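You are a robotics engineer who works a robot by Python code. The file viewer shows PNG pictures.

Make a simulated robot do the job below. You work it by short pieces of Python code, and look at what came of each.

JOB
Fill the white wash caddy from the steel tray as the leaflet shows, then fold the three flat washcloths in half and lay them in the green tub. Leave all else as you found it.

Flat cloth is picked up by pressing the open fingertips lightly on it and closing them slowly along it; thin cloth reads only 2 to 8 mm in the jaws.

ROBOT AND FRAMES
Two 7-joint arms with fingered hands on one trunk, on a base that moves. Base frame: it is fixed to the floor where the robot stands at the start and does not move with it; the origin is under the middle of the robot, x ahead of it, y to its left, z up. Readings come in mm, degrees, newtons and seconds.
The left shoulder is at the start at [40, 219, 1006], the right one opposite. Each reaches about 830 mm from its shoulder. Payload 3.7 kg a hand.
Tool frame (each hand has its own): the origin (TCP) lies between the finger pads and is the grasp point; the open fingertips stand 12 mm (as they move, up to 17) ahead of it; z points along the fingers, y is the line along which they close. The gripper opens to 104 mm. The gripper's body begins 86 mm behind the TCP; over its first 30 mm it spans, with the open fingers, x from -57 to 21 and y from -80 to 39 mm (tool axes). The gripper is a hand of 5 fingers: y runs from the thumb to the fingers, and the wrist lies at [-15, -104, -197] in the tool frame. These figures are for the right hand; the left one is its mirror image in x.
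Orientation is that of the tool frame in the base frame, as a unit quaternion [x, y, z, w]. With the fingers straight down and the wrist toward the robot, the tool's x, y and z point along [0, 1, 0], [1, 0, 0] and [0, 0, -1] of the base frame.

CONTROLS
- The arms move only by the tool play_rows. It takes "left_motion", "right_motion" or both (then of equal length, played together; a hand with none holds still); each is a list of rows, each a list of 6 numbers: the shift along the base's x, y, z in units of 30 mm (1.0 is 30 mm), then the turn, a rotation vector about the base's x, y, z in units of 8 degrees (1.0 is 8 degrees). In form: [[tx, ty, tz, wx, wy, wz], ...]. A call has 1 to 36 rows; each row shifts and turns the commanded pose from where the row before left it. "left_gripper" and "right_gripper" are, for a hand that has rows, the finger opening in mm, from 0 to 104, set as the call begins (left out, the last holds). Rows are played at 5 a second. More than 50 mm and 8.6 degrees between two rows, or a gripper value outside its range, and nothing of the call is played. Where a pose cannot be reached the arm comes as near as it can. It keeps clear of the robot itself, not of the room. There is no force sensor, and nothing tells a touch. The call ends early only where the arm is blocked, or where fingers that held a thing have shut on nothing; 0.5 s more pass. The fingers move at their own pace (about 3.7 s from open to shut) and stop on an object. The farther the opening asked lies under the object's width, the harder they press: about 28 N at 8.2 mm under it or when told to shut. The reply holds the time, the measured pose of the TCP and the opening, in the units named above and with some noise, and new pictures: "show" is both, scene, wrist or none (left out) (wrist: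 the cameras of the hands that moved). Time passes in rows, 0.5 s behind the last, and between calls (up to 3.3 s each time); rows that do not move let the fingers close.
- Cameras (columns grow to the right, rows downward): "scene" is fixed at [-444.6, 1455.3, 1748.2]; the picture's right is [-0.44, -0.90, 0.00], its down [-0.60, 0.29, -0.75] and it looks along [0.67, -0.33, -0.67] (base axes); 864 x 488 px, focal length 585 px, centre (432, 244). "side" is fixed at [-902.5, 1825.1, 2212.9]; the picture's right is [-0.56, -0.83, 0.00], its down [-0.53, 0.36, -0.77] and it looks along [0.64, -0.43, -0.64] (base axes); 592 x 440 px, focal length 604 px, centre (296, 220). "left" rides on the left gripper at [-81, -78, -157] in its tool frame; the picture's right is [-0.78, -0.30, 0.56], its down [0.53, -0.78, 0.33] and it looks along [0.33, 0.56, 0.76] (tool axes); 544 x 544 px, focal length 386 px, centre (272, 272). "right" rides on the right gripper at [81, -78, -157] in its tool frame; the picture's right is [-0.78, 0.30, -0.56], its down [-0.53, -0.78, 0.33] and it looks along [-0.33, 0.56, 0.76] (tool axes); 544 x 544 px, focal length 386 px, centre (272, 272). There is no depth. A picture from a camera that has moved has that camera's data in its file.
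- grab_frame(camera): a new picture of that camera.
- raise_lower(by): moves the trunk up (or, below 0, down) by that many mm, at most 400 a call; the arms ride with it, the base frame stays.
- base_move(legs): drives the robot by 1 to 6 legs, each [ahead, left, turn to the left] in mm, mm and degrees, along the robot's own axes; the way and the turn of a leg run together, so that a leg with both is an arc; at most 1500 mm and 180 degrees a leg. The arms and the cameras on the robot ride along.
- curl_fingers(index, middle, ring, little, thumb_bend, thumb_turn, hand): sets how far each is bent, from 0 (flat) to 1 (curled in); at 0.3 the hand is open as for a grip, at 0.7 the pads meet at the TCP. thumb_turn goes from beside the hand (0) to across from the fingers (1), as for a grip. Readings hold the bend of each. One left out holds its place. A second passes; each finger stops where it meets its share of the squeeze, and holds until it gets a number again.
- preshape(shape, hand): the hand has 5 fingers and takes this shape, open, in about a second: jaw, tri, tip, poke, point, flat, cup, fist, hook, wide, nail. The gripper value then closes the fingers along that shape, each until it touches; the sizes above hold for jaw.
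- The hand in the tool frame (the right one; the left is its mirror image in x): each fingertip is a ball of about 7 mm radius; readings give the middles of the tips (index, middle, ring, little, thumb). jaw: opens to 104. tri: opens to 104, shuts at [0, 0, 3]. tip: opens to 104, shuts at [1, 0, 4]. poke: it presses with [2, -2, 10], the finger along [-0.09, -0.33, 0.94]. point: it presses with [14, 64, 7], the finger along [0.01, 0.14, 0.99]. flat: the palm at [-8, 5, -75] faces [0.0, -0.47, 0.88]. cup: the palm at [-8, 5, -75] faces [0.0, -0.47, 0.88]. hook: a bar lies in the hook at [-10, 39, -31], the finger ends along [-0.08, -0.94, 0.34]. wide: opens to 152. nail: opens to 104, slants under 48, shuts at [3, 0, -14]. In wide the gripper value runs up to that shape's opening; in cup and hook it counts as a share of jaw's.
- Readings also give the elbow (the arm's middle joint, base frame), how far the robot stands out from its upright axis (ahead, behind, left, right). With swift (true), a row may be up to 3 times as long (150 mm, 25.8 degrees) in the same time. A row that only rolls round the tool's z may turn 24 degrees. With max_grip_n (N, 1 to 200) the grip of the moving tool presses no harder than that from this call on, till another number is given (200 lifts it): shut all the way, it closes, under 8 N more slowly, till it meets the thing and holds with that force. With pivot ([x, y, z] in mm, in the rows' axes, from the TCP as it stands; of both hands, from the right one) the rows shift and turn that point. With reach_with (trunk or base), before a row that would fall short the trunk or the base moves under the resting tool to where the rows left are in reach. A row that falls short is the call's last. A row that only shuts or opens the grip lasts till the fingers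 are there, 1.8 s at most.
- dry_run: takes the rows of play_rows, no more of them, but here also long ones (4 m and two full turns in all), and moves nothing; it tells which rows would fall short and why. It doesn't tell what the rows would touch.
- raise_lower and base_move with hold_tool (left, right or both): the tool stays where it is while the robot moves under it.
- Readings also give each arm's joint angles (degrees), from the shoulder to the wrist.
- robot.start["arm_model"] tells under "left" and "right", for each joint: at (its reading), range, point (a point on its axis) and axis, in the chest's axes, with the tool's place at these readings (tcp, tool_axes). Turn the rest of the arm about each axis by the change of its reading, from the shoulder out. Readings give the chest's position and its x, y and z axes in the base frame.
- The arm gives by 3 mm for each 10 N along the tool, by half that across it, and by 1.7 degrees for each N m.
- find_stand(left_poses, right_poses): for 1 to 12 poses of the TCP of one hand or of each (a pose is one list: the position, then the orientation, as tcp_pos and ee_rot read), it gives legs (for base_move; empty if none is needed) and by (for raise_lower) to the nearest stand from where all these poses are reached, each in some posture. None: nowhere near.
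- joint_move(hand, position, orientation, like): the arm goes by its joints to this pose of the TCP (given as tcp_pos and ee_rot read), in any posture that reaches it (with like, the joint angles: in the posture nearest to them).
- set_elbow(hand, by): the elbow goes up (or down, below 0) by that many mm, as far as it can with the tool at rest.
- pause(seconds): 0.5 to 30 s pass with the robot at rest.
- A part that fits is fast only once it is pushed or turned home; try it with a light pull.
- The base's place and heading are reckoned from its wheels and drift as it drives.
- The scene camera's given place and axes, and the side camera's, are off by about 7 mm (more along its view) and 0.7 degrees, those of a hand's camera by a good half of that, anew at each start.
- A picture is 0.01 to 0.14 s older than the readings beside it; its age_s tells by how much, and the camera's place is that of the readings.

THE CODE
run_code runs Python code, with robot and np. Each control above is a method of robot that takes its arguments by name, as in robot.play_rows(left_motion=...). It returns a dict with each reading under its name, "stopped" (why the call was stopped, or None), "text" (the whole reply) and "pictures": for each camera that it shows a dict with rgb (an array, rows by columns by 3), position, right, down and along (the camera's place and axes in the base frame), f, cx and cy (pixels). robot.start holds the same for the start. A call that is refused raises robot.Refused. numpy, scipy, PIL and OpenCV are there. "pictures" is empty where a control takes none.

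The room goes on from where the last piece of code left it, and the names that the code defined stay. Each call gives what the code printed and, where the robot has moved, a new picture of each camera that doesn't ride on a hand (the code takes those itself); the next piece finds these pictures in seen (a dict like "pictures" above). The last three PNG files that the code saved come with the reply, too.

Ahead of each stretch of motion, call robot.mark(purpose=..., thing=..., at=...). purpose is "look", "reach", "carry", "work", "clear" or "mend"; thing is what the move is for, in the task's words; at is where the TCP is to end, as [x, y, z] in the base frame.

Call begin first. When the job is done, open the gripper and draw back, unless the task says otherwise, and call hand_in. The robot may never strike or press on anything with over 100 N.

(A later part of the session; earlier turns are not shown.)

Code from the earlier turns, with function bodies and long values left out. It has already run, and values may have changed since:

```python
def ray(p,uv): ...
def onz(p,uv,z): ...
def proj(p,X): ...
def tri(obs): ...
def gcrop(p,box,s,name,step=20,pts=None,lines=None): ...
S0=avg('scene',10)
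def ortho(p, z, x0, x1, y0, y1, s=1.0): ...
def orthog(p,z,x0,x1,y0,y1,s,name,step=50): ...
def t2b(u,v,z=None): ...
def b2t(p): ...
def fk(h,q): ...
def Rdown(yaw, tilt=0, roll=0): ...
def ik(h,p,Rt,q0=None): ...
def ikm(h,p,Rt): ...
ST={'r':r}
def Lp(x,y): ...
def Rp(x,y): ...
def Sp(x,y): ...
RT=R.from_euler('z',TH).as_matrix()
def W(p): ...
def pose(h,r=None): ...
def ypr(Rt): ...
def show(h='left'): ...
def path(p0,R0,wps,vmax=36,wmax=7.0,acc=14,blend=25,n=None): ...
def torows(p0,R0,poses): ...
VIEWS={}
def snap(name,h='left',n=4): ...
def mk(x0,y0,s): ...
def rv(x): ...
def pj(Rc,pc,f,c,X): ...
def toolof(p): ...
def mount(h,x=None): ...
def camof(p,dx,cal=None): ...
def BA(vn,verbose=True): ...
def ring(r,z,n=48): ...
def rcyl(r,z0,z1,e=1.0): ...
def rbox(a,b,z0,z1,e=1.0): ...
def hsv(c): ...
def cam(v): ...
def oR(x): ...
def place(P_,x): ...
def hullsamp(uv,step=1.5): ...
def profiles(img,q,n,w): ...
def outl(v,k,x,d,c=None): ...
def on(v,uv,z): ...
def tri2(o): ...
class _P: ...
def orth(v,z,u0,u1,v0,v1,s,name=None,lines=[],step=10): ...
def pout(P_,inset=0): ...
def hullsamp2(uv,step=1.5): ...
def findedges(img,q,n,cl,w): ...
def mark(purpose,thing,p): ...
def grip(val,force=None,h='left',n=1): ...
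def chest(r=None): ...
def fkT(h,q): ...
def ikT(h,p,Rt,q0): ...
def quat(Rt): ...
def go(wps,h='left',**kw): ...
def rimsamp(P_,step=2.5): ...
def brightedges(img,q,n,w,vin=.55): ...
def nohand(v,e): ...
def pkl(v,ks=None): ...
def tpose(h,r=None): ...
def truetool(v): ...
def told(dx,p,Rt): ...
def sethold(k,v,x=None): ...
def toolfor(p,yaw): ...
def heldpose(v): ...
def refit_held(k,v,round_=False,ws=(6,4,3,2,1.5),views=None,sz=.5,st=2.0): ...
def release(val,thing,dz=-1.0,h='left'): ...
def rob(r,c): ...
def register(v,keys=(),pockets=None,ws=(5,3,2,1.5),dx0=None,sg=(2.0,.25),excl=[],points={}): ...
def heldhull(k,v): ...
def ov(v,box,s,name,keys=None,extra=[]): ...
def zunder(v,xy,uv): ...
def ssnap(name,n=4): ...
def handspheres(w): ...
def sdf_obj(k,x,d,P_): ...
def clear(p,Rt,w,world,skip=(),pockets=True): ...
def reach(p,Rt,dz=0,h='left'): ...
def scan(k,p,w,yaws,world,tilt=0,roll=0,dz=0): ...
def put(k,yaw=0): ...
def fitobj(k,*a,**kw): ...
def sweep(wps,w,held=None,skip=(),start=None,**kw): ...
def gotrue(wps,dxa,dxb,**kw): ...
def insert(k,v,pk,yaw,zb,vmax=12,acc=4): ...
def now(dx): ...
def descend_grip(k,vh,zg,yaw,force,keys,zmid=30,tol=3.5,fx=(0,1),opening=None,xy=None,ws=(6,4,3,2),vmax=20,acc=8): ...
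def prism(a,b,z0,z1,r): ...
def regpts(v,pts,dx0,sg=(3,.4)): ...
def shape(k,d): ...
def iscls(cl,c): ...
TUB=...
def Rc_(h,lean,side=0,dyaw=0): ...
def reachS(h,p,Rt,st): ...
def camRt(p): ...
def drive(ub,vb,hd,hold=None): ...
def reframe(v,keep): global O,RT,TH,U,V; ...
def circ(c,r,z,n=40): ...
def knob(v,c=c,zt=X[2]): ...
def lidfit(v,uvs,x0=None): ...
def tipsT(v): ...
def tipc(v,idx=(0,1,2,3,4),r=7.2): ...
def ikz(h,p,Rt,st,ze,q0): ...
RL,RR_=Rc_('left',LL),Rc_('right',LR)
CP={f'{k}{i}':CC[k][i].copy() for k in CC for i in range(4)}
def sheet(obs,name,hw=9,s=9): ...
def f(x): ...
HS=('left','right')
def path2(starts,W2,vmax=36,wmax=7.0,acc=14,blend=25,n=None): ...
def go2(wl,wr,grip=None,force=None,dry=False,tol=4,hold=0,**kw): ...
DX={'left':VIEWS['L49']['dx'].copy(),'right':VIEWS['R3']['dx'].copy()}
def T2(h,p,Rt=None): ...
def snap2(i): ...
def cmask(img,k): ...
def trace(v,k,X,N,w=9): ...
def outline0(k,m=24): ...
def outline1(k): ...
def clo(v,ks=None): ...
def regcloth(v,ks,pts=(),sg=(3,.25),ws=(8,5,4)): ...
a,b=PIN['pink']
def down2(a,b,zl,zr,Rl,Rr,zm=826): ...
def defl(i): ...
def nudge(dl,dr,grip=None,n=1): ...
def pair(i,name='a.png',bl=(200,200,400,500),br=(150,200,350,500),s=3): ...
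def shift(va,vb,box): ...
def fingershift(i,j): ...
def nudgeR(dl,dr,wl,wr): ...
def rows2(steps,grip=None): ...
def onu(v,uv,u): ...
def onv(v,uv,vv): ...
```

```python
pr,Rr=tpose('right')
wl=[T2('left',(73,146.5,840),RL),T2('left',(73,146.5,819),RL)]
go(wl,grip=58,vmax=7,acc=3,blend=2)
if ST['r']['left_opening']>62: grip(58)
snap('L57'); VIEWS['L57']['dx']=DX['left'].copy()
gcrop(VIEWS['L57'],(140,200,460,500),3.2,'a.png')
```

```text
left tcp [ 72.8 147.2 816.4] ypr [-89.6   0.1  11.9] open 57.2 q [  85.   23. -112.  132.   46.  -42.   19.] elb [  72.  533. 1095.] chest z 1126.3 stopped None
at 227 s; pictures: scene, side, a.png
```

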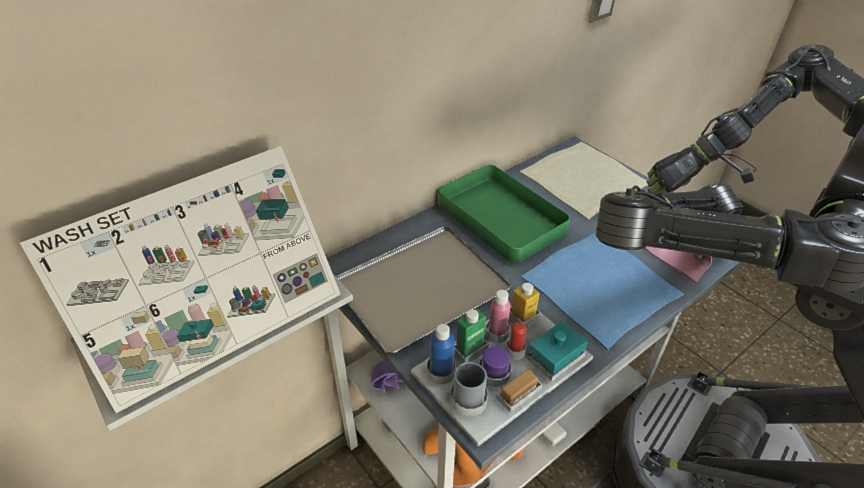

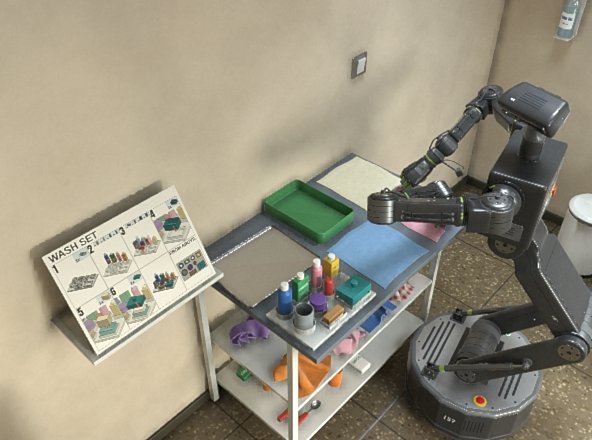

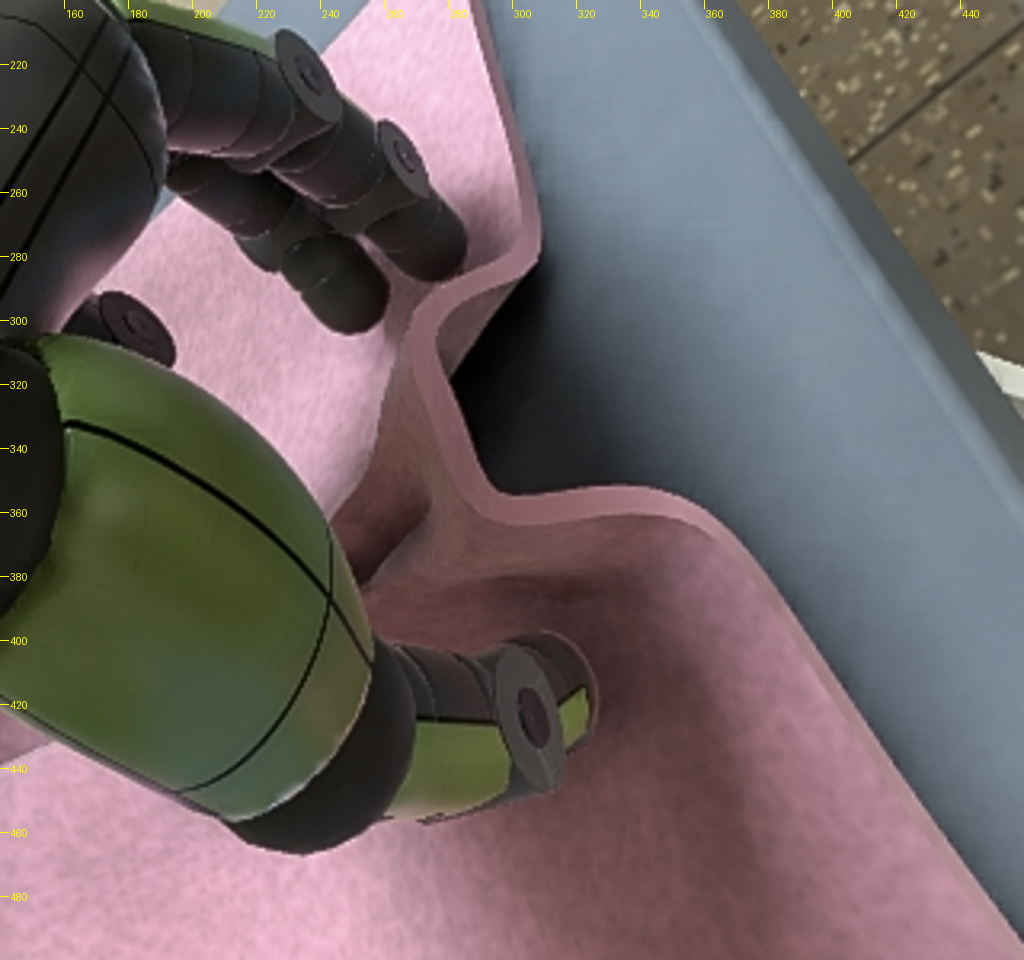

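```python
r=robot.play_rows(left_motion=[list(map(float,RT@np.array([4,0,0])/30))+[0,0,0]]+[[0]*6]*10,right_motion=[[0]*6]*11,left_gripper=0,max_grip_n=12); ST['r']=r
show('left');show('right'); print(r['left_fingertips'],r['right_fingertips'])
snap2(58); pair(58,'a.png',(100,200,460,544),(60,160,420,504),2.3)
```

```text
left tcp [ 77.5 147.1 816.7] ypr [-89.6   0.1  12. ] open 0.0 q [  86.   23. -113.  131.   47.  -41.   18.] elb [  73.  532. 1097.] chest z 1126.3 stopped None
right tcp [232.5 139.5 859.5] ypr [ 89.8  -0.6 -25.8] open 7.7 q [  88.   51. -107.  131.   43.  -45.   14.] elb [ 161. -248. 1115.] chest z 1126.3 stopped None
[[-9.5, 3.6, 4.3], [8.3, 5.6, 5.6], [24.9, -6.7, -58.1], [35.8, -8.7, -63.7], [-0.1, -14.8, 4.0]] [[1.4, 12.2, 3.4], [-7.7, -2.4, -58.8], [-25.0, -4.2, -65.3], [-37.0, -4.7, -69.4], [-0.9, -2.4, 1.4]]
at 230 s; pictures: scene, side, a.png
```

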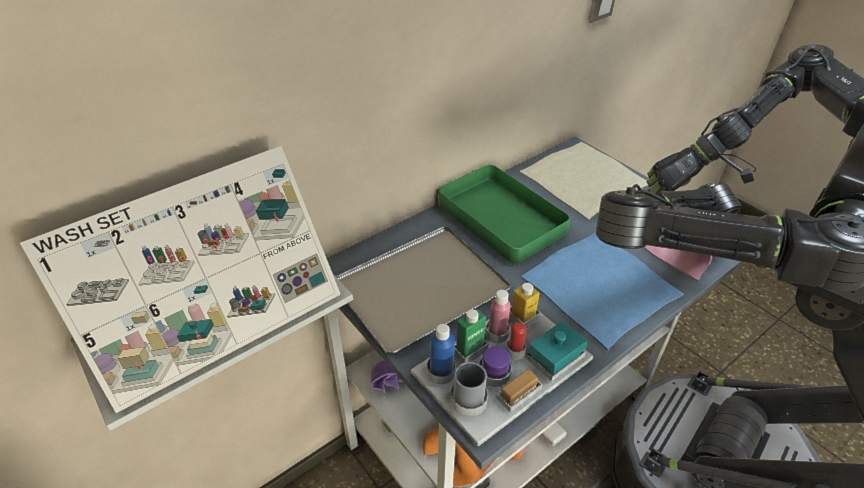

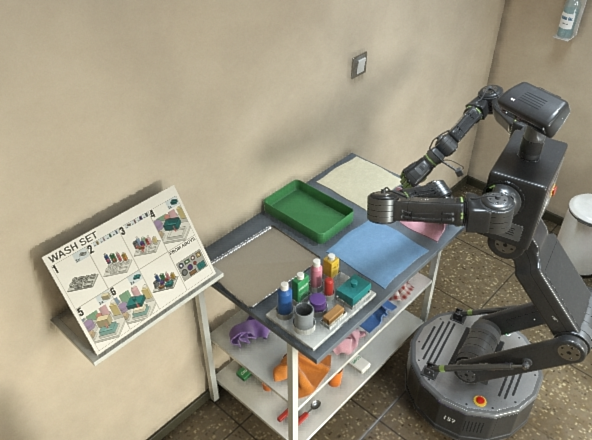

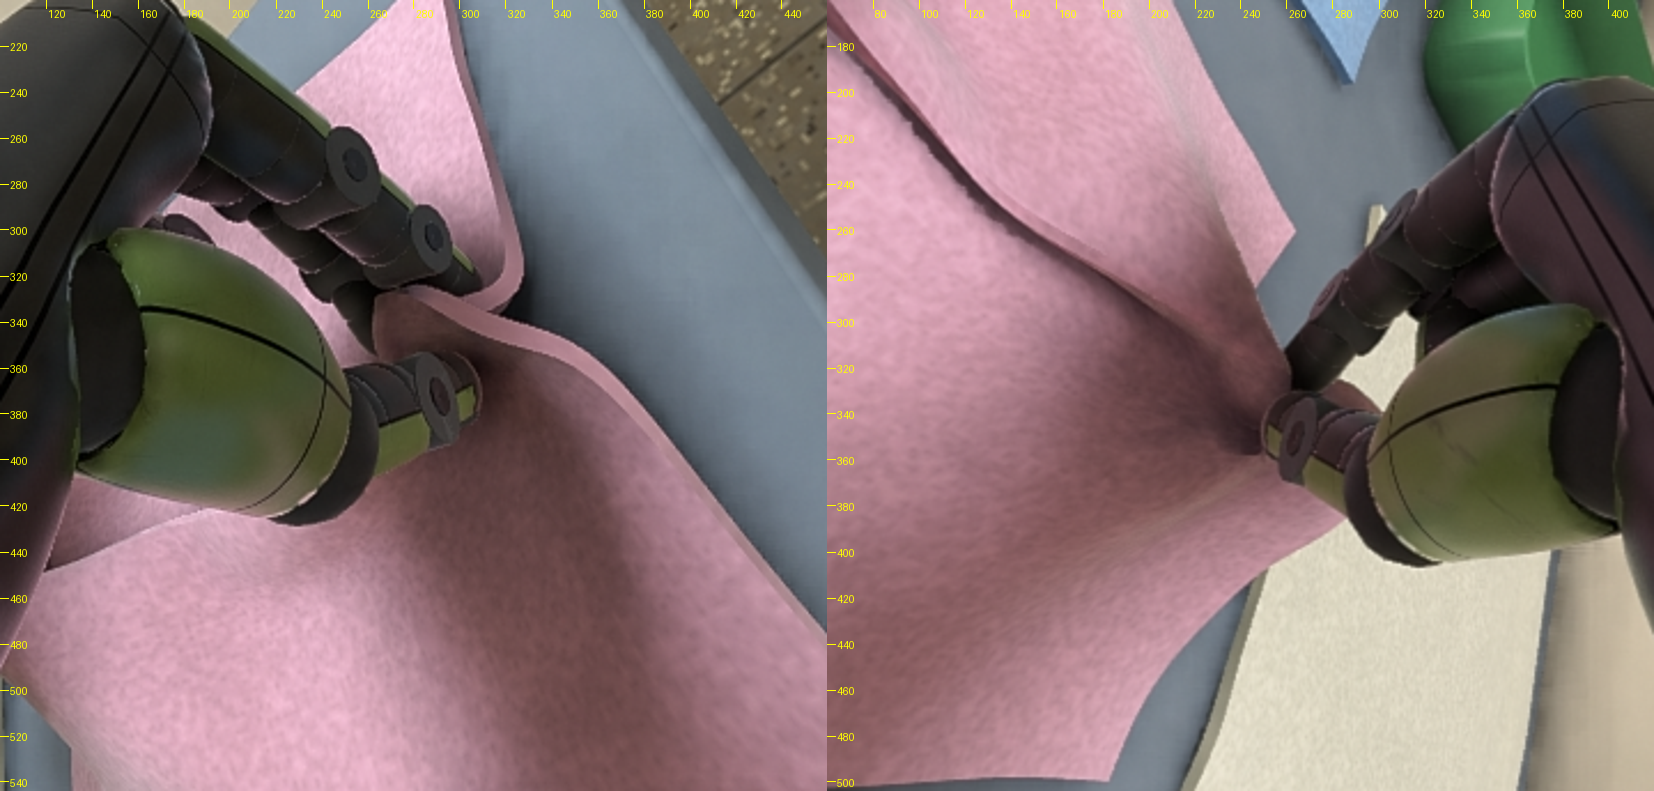

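```python
mark('work','pink washcloth',(80,148,925))
pl,_=tpose('left'); pr,_=tpose('right')
go2([T2('left',(77,149,850)),T2('left',(82,150,925))],[T2('right',(246,147,872)),T2('right',(254,148,945))],vmax=16,acc=5,blend=10)
snap2(59); print(ST['r']['left_fingertips'],ST['r']['right_fingertips'])
pair(59,'a.png',(0,60,544,544),(0,60,544,544),1.5)
```

```text
left tcp [ 81.9 149.7 922.2] ypr [-89.5   0.5  12. ] open 0.0 q [ 104.   25. -104.  135.   72.  -40.   14.] elb [  61.  540. 1191.] chest z 1126.2 stopped None
right tcp [241.5 144.6 944.2] ypr [ 89.8  -0.8 -25.8] open 7.7 q [ 101.   51. -102.  131.   64.  -49.    6.] elb [ 158. -248. 1165.] chest z 1126.2 stopped None
[[-8.9, 4.2, 5.1], [8.3, 5.6, 5.6], [24.7, -3.7, -64.4], [37.4, -4.5, -70.2], [-0.1, -14.8, 4.0]] [[1.4, 12.2, 3.4], [-7.7, -2.4, -58.8], [-25.0, -4.2, -65.3], [-37.0, -4.7, -69.4], [-0.9, -2.4, 1.4]]
at 234 s; pictures: scene, side, a.png
```

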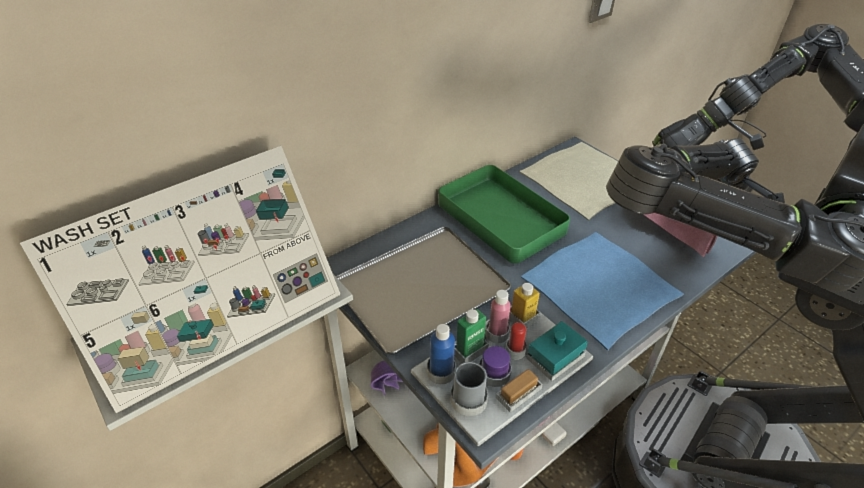

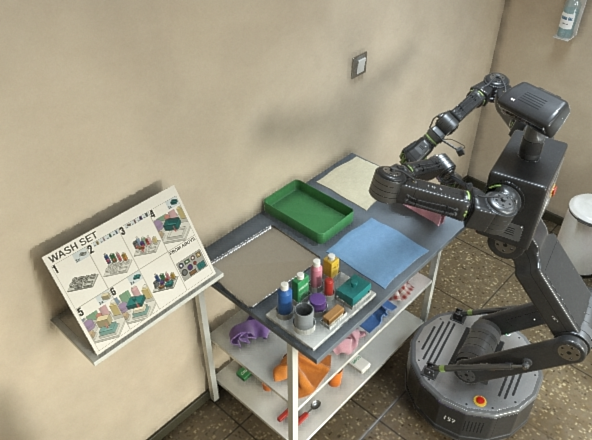

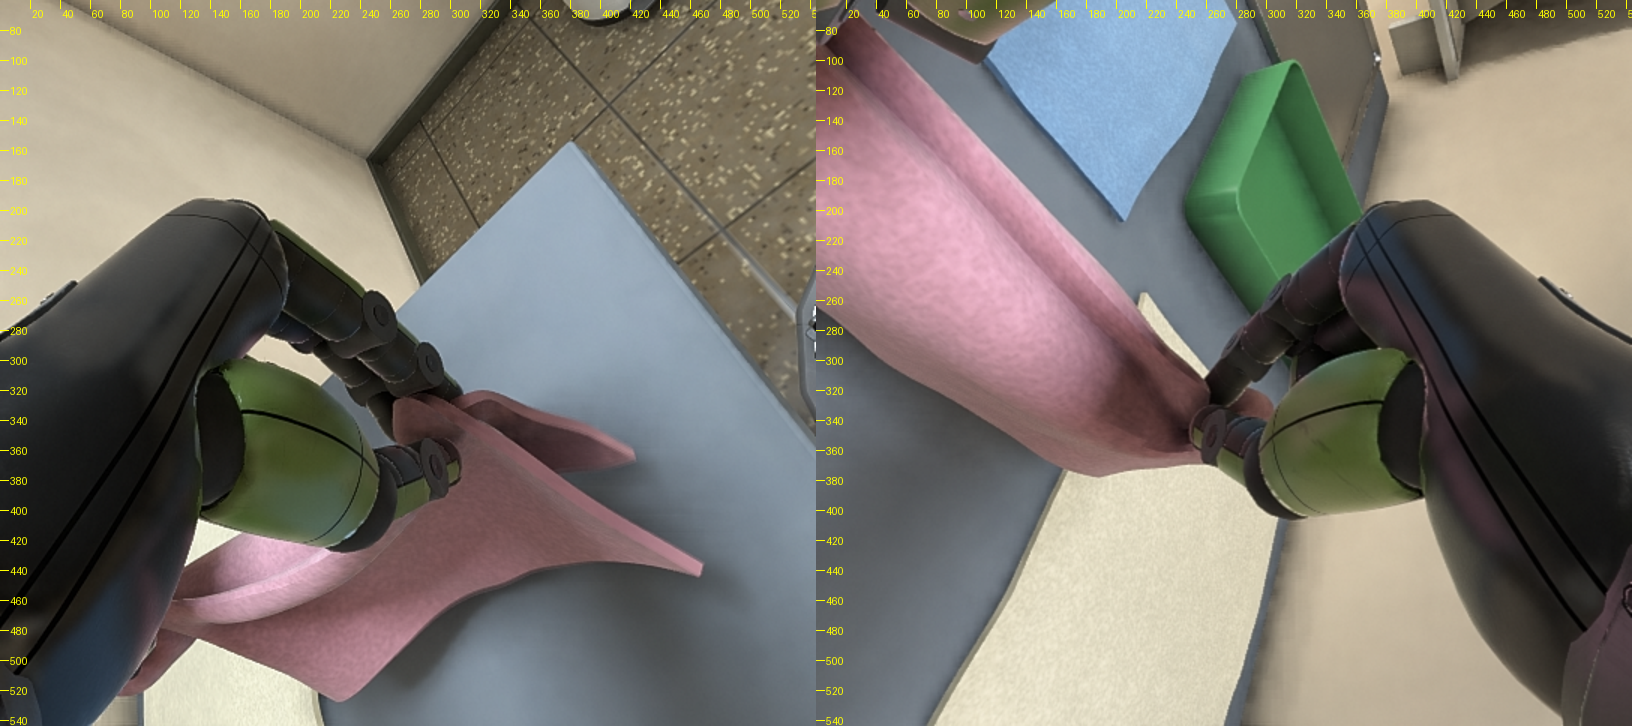

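```python
ssnap('S13'); VIEWS['S13']['cT']=S0['cT']; gcrop(VIEWS['S13'],(600,140,780,280),6,'b.png')
gcrop(VIEWS['L59'],(60,290,500,544),3,'a.png')
gcrop(VIEWS['R59'],(0,0,340,400),2.8,'c.png')
```

```text
at 234 s; pictures: b.png, a.png, c.png
```

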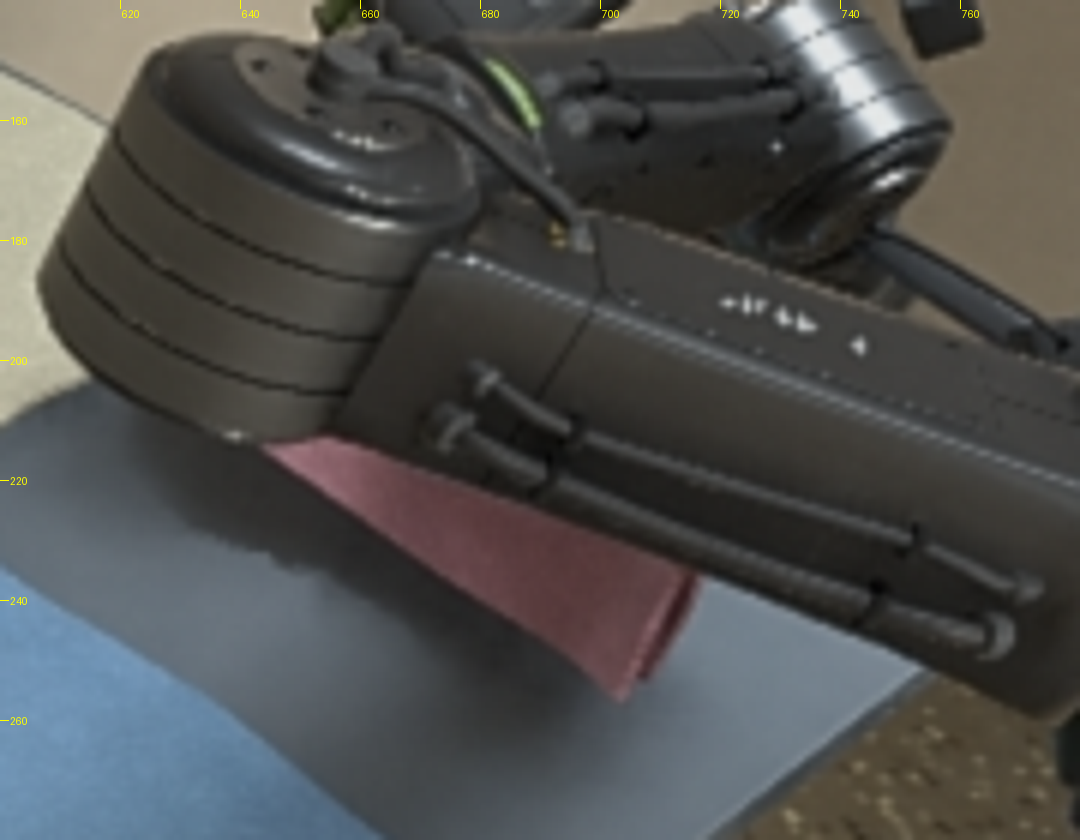

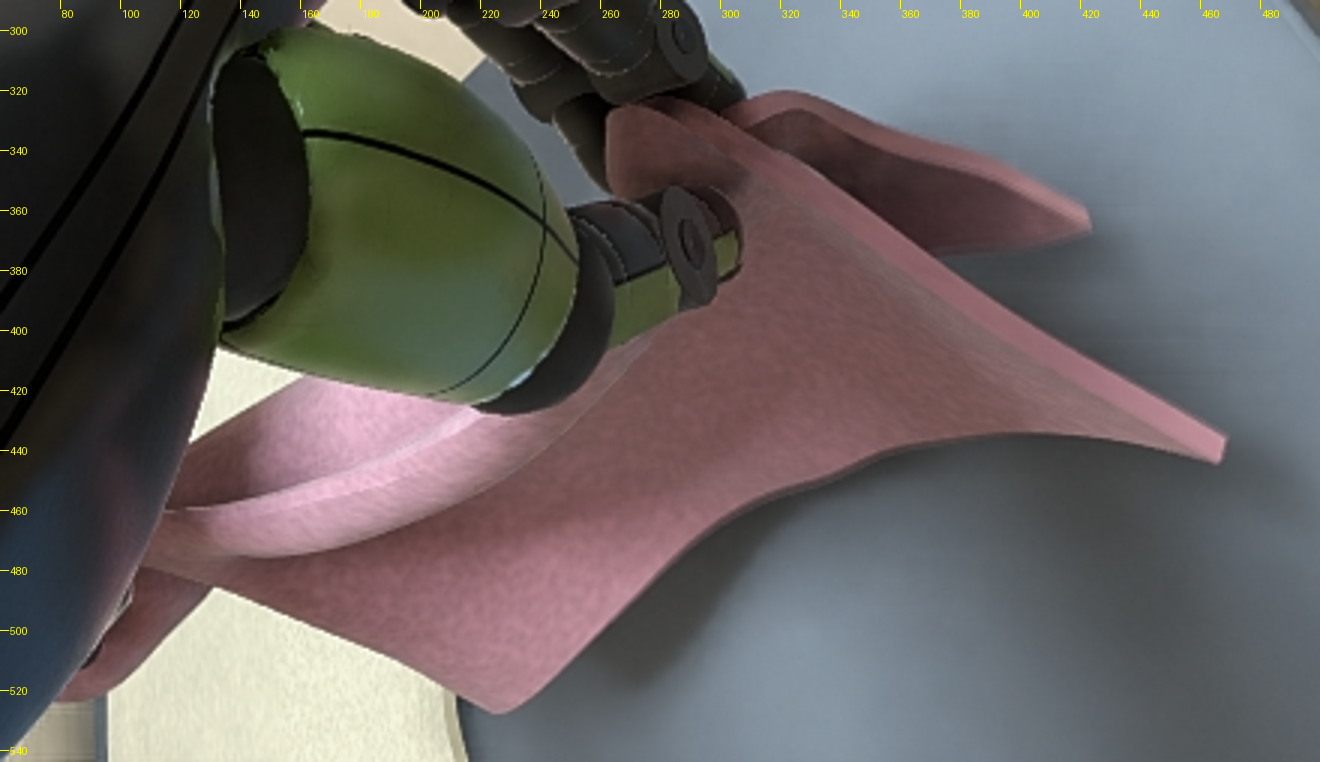

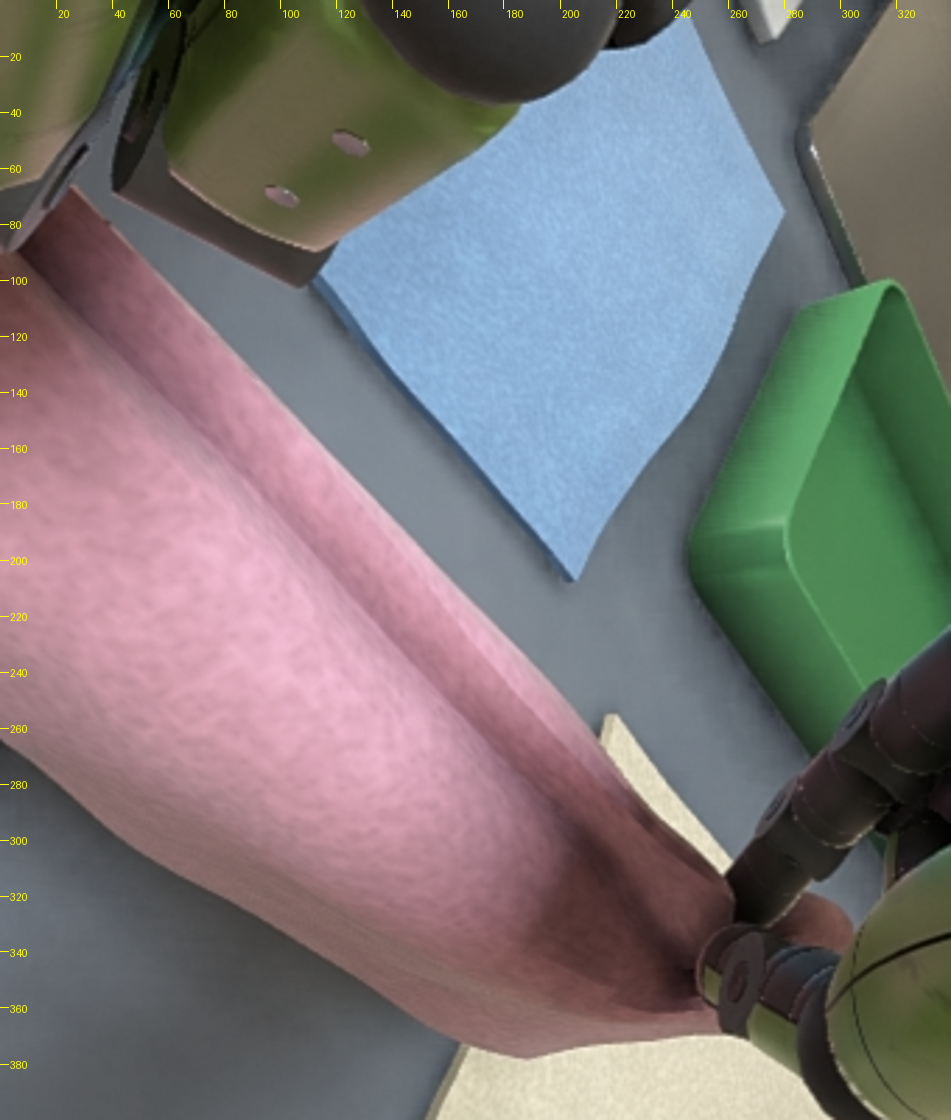

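```python
print(tri2([('L59',(467,440)),('S13',(703.3,256))]).round(1),tri2([('L59',(423,364)),('S13',(707,253))]).round(1))
for vv in (150,160,170,180): print(vv,onv('L59',(227,527),vv).round(0),onv('S13',(645,215),vv).round(0),onv('L59',(300,463),vv).round(0))
for vv in (120,130,140): print(vv,onv('R59',(188,377),vv).round(0))
for h in HS: print(h,tipsT(h[0].upper()+'59').round(0)[[0,4]])
go2([T2('left',(230,150,935)),T2('left',(356,150,935))],[T2('right',(402,148,955)),T2('right',(528,148,955))],dry=True)
```

```text
[ 51.4 214.  848.5] [ 63.7 165.6 820.2]
150 [930. 150. 332.] [246. 150. 806.] [350. 150. 636.]
160 [805. 160. 427.] [241. 160. 814.] [301. 160. 691.]
170 [681. 170. 522.] [236. 170. 823.] [252. 170. 746.]
180 [556. 180. 616.] [230. 180. 831.] [202. 180. 802.]
120 [245. 120. 913.]
130 [271. 130. 885.]
140 [297. 140. 858.]
left [[ 74. 145. 918.]
 [ 83. 164. 921.]]
right [[254. 160. 941.]
 [256. 146. 944.]]
10 every row is in reach
at 234 s; pictures: scene, side
```

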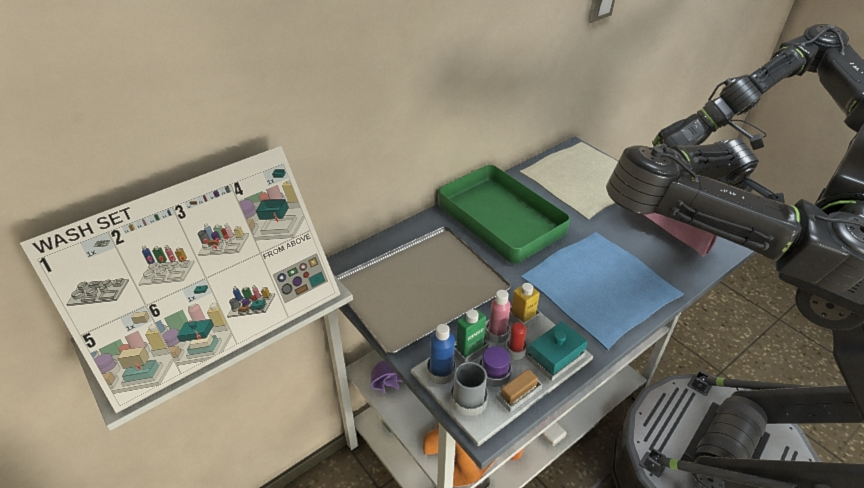

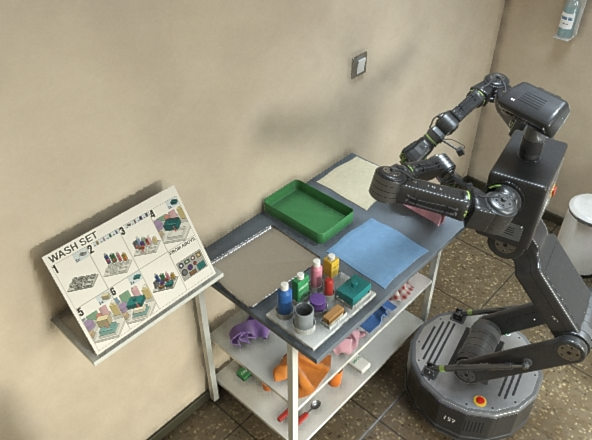

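```python
mark('carry','pink washcloth',(354,465,826))
go2([T2('left',(200,148,932)),T2('left',(325,146,930)),T2('left',(354,146,912))],[T2('right',(376,146,952)),T2('right',(505,144,950)),T2('right',(535,144,932))],vmax=28,acc=8)
snap2(60); print(ST['r']['left_fingertips'],ST['r']['right_fingertips'])
pair(60,'a.png',(0,60,544,544),(0,60,544,544),1.5)
ssnap('S14'); VIEWS['S14']['cT']=S0['cT']; gcrop(VIEWS['S14'],(500,80,720,240),5,'b.png')
```

```text
left tcp [354.3 145.3 908.3] ypr [-89.6   0.3  11.9] open 0.0 q [ 90.   7. -94.  67. 113. -52. -54.] elb [ 110.  452. 1124.] chest z 1125.1 stopped None
right tcp [521.9 139.8 931.6] ypr [ 89.6  -0.6 -26.1] open 7.7 q [ 90.  29. -92.  58. 108. -48. -65.] elb [ 209. -137. 1126.] chest z 1125.1 stopped None
[[-8.9, 4.2, 5.1], [8.3, 5.6, 5.6], [24.7, -3.7, -64.4], [37.4, -4.5, -70.2], [-0.1, -14.8, 4.0]] [[1.4, 12.2, 3.4], [-7.7, -2.4, -58.8], [-25.0, -4.2, -65.3], [-37.0, -4.7, -69.4], [-0.9, -2.4, 1.4]]
at 237 s; pictures: scene, side, a.png, b.png
```

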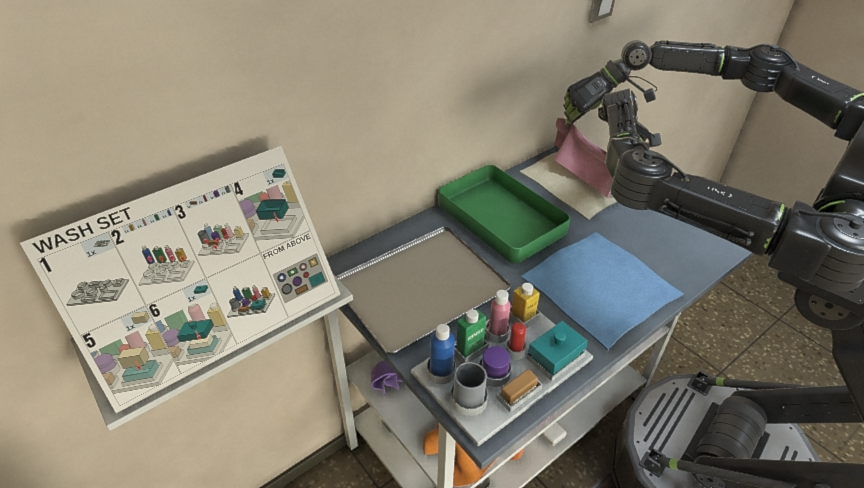

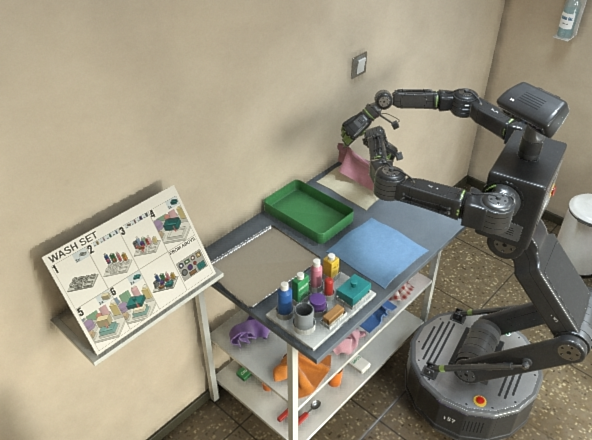

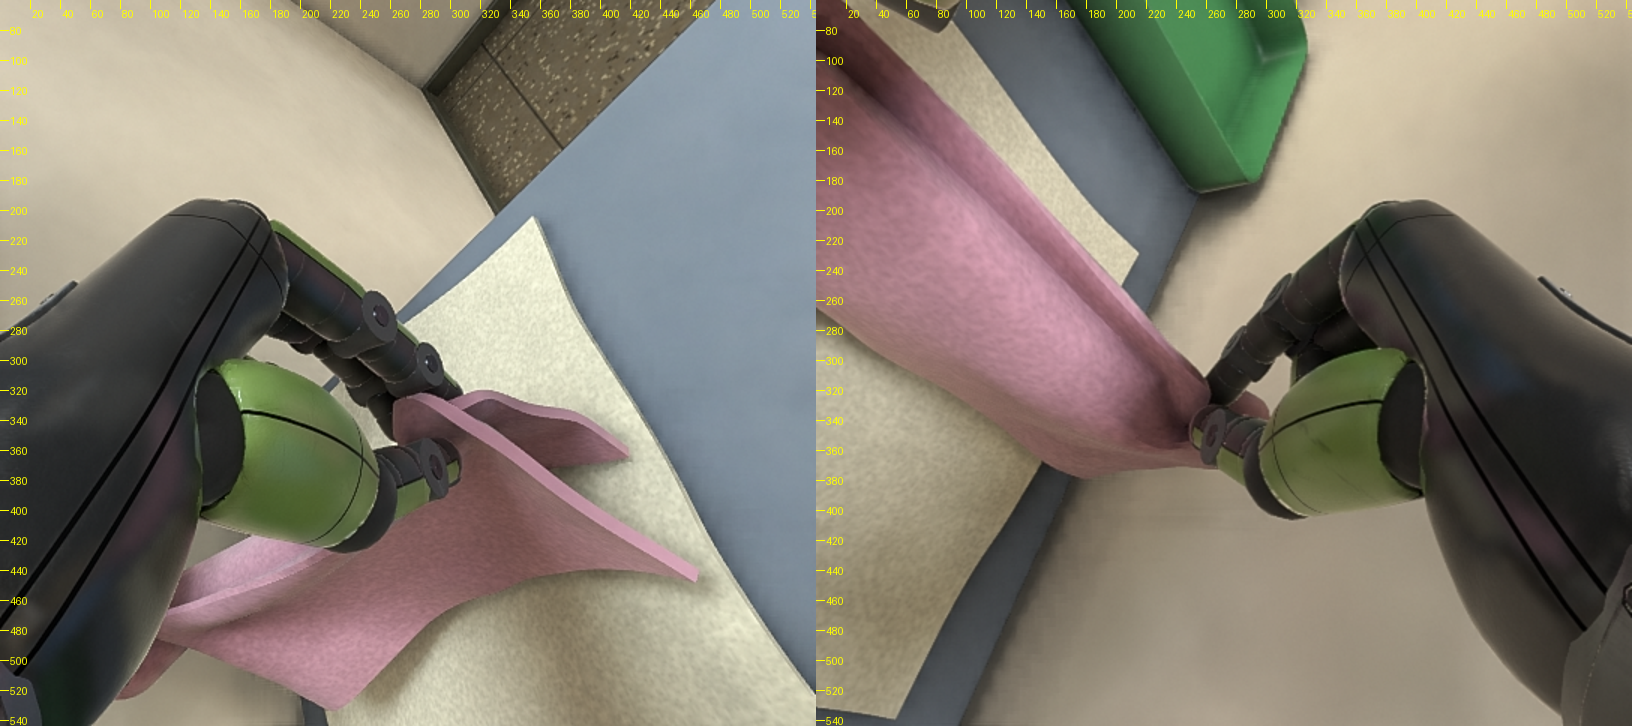

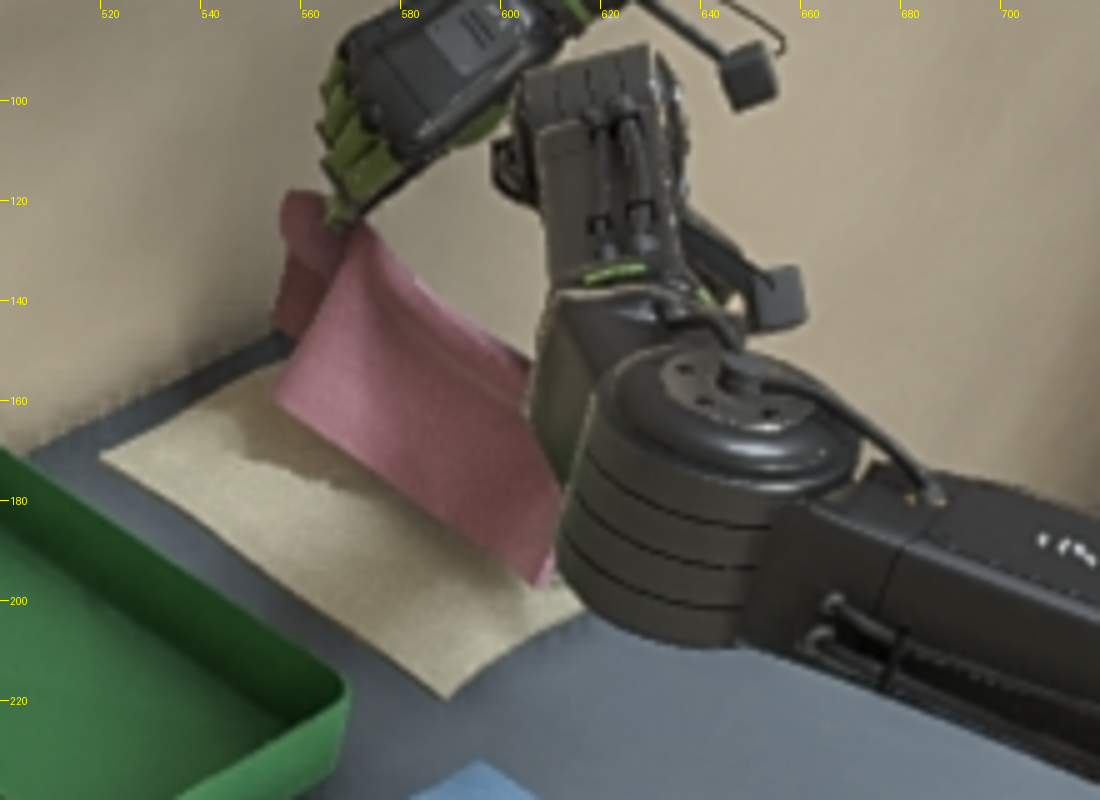

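```python
regcloth('R60',['cream'],[(CP['cream3'],(214.7,228.7)),(CP['cream0'],(52.5,538.5))],sg=(3,.25))
regcloth('L60',['cream'],[(CP['cream1'],(355.3,204))],sg=(3,.25))
for h in HS: print(h,truetool(h[0].upper()+'60')[0].round(1))
print(tri2([('L60',(227,532)),('S14',(554.5,159.5))]).round(1),tri2([('L60',(464,443)),('S14',(608,197))]).round(1),tri2([('L60',(78,524)),('S14',(556,120))]).round(1))
for vv in (120,140,160): print(vv,onv('S14',(555,145),vv).round(0))
```

```text
regcloth R60 [14.55  1.63  2.35  0.01  0.04  0.16] n 20 med 0.42 [-0.2  0.6 -0.1  0. ]
regcloth L60 [-1.26 -2.68  4.04  0.32 -0.26 -0.37] n 31 med 0.44 [-0.5  0.6]
left [353.  142.9 912.3]
right [537.3 140.3 933.8]
[516.6 201.2 843.9] [323.9 208.5 841.3] [563.2 166.7 930.3]
120 [591. 120. 824.]
140 [574. 140. 840.]
160 [558. 160. 856.]
at 237 s; pictures: none, as the robot has not moved
```

```python
rows2([([0,0,-8],[0,0,-8])])
drive(-184,410,12.8)
snap2(61); print(ST['r']['left_fingertips'],ST['r']['right_fingertips'])
pair(61,'a.png',(0,0,544,544),(0,0,544,544),1.5)
ssnap('S15'); VIEWS['S15']['cT']=S0['cT']; gcrop(VIEWS['S15'],(420,120,620,280),5,'b.png')
```

```text
left tcp [354.5 146.3 900.4] ypr [-89.6   0.2  12. ] open 0.0 q [ 89.   8. -94.  67. 112. -52. -55.] elb [ 110.  452. 1120.] chest z 1125.1 stopped None
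right tcp [522.6 140.2 923.3] ypr [ 89.6  -0.6 -26.1] open 7.7 q [ 89.  29. -92.  57. 107. -47. -65.] elb [ 209. -137. 1121.] chest z 1125.1 stopped None
leg [ 62. 263.] 0.0 now [-183.2  413.7] 13.0 None 240.5
left tcp [358.  419.9 901.2] ypr [-89.4   0.1  12. ] open 0.0 q [ 89.   7. -94.  67. 112. -52. -55.] elb [ 112.  727. 1120.] chest z 1125.2 stopped None
right tcp [526.2 414.7 924. ] ypr [ 89.8  -0.7 -25.7] open 7.7 q [ 89.  29. -91.  57. 108. -48. -65.] elb [ 215.  140. 1122.] chest z 1125.2 stopped None
[[-8.9, 4.2, 5.1], [8.3, 5.6, 5.6], [24.7, -3.7, -64.4], [37.4, -4.5, -70.2], [-0.1, -14.8, 4.0]] [[1.4, 12.2, 3.4], [-7.7, -2.4, -58.8], [-25.0, -4.2, -65.3], [-37.0, -4.7, -69.4], [-0.9, -2.4, 1.4]]
at 242 s; pictures: scene, side, a.png, b.png
```

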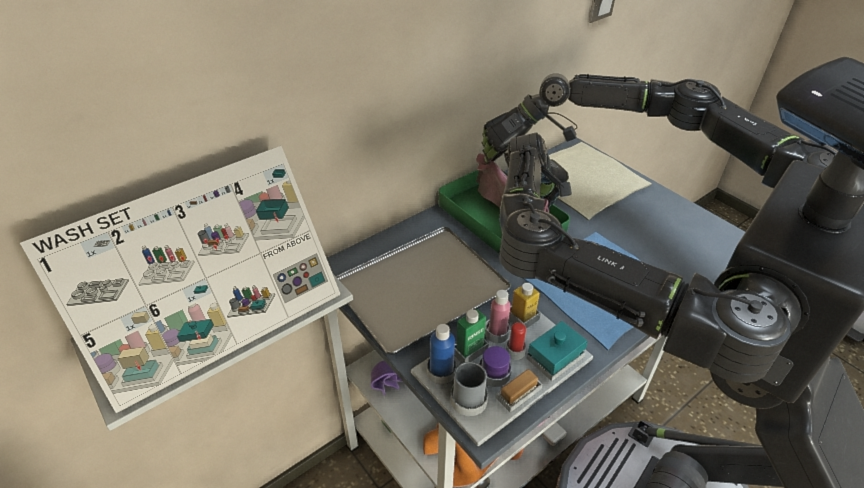

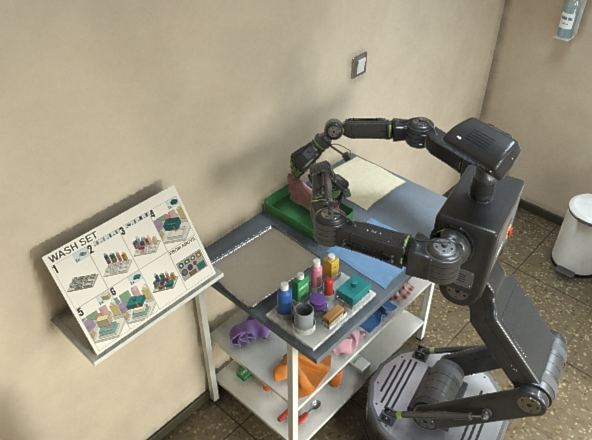

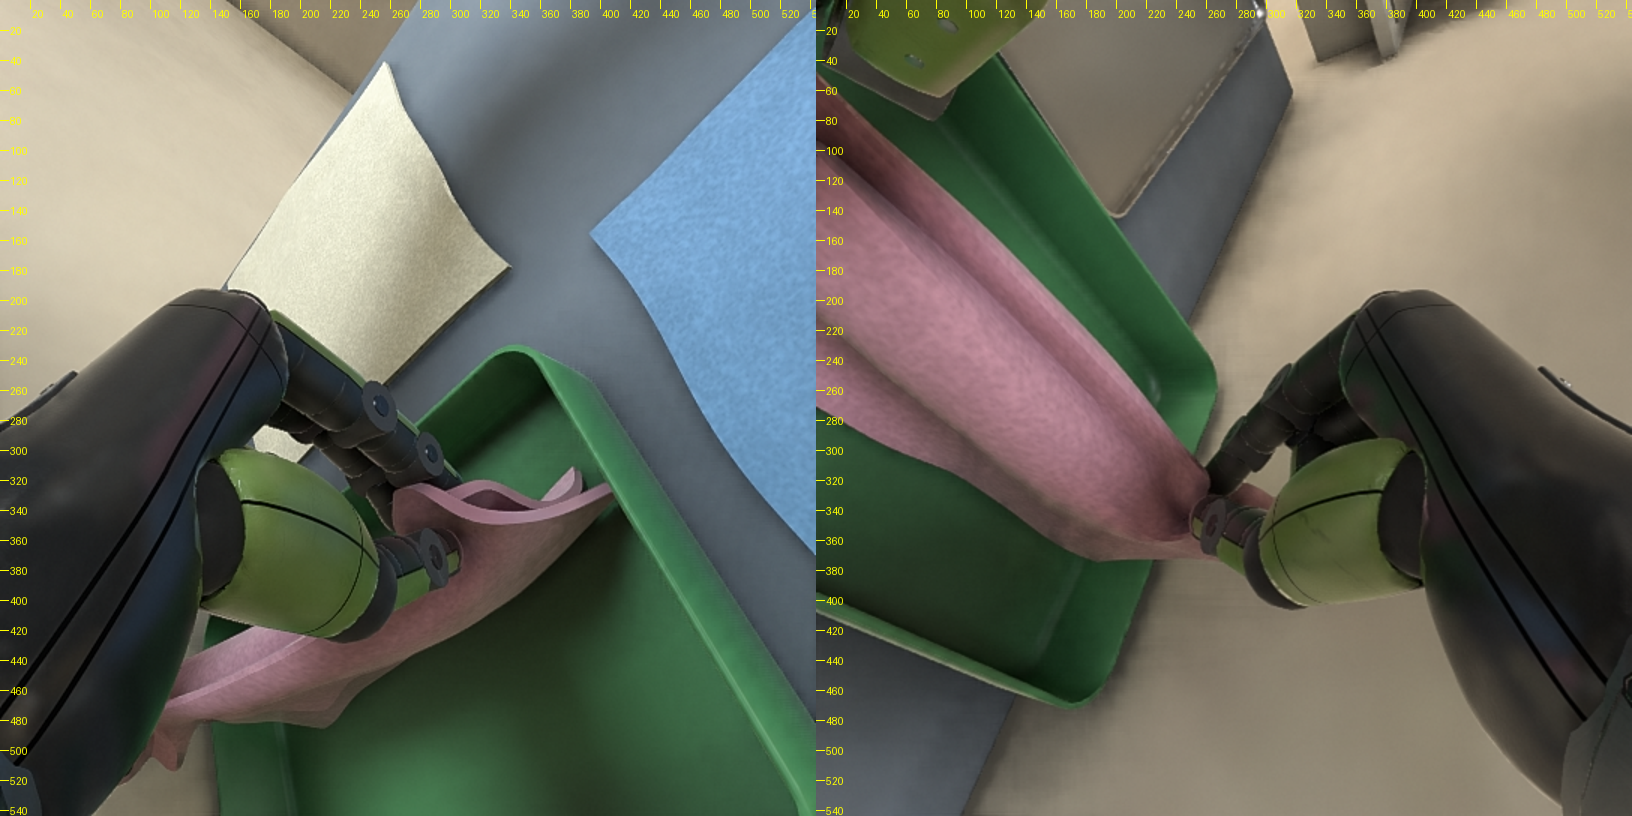

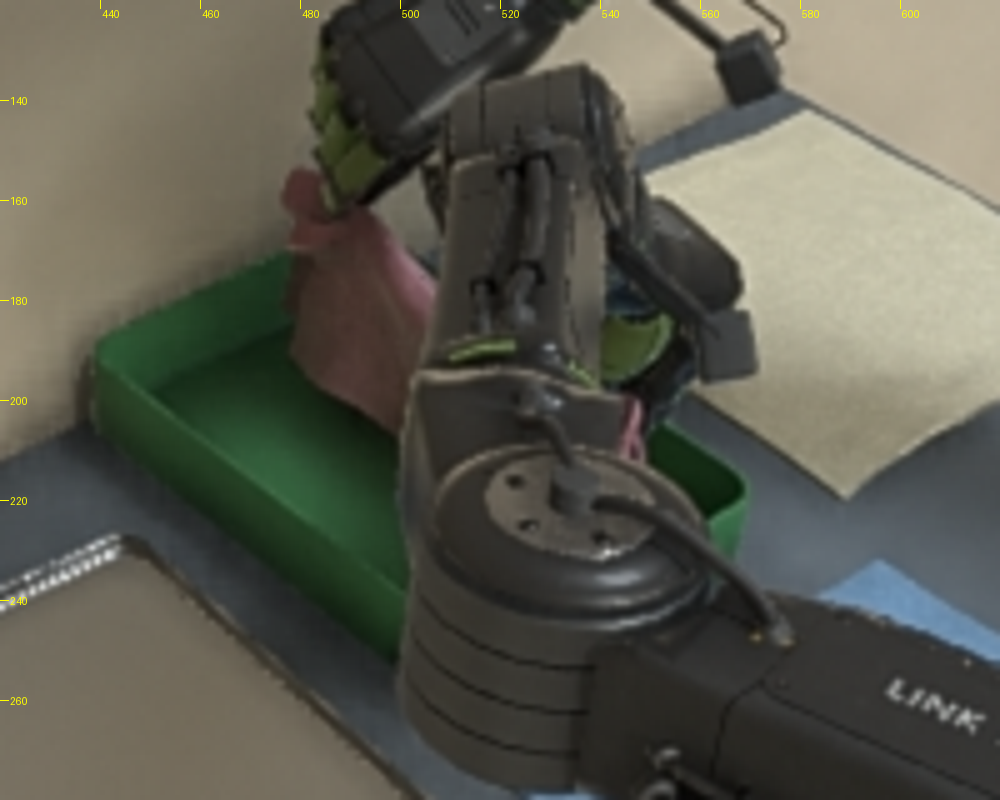

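```python
regpts('L61',[(CP['cream1'],(256.3,42)),(CP['cream2'],(339.3,177.5)),(CP['blue0'],(393,155.3))],DX['left'],sg=(8,.5))
regcloth('L61',['cream','blue'],[(CP['cream1'],(256.3,42)),(CP['cream2'],(339.3,177.5)),(CP['blue0'],(393,155.3))],sg=(3,.25))
def tubl(v):
    x,d=TUB; out=[]
    for (L_,W_,z) in [(d[0],d[1],d[2])]:
        X=place(prism(L_,W_,z-.01,z,d[3]),x); X=X[X[:,2]>X[:,2].max()-.005]; c=X.mean(0); X=X[np.argsort(np.arctan2(X[:,1]-c[1],X[:,0]-c[0]))]; X=np.vstack([X,X[:1]])
        X=np.vstack([np.linspace(X[i],X[i+1],8) for i in range(len(X)-1)]); cc=cam(v); X=X[((X-cc[1])@cc[0])[:,2]>30]; out.append(pj(*cc,X))
    return out
gcrop(VIEWS['L61'],(0,0,544,544),1.9,'a.png',lines=clo('L61',['cream','blue'])+tubl('L61'))
VIEWS['R61']['dx']=DX['right']+np.r_[(DX['left']-VIEWS['L60']['dx'])[:2],0,0,0,0]
gcrop(VIEWS['R61'],(0,0,544,544),1.9,'b.png',lines=tubl('R61'))
print(truetool('L61')[0],truetool('R61')[0])
```

```text
regpts [-4.49 -6.16  1.82 -0.08 -0.61 -0.56] [-0.2  0.1 -0.1 -1.2  0.2  1. ]
regcloth L61 [-4.05 -6.64  1.1  -0.09 -0.55 -0.56] n 55 med 0.43 [-0.3 -0.3 -0.1 -1.4  0.5  0.7]
[353.9236049  416.67780498 901.9822763 ] [538.76102549 414.9145183  926.03218288]
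at 242 s; pictures: a.png, b.png
```

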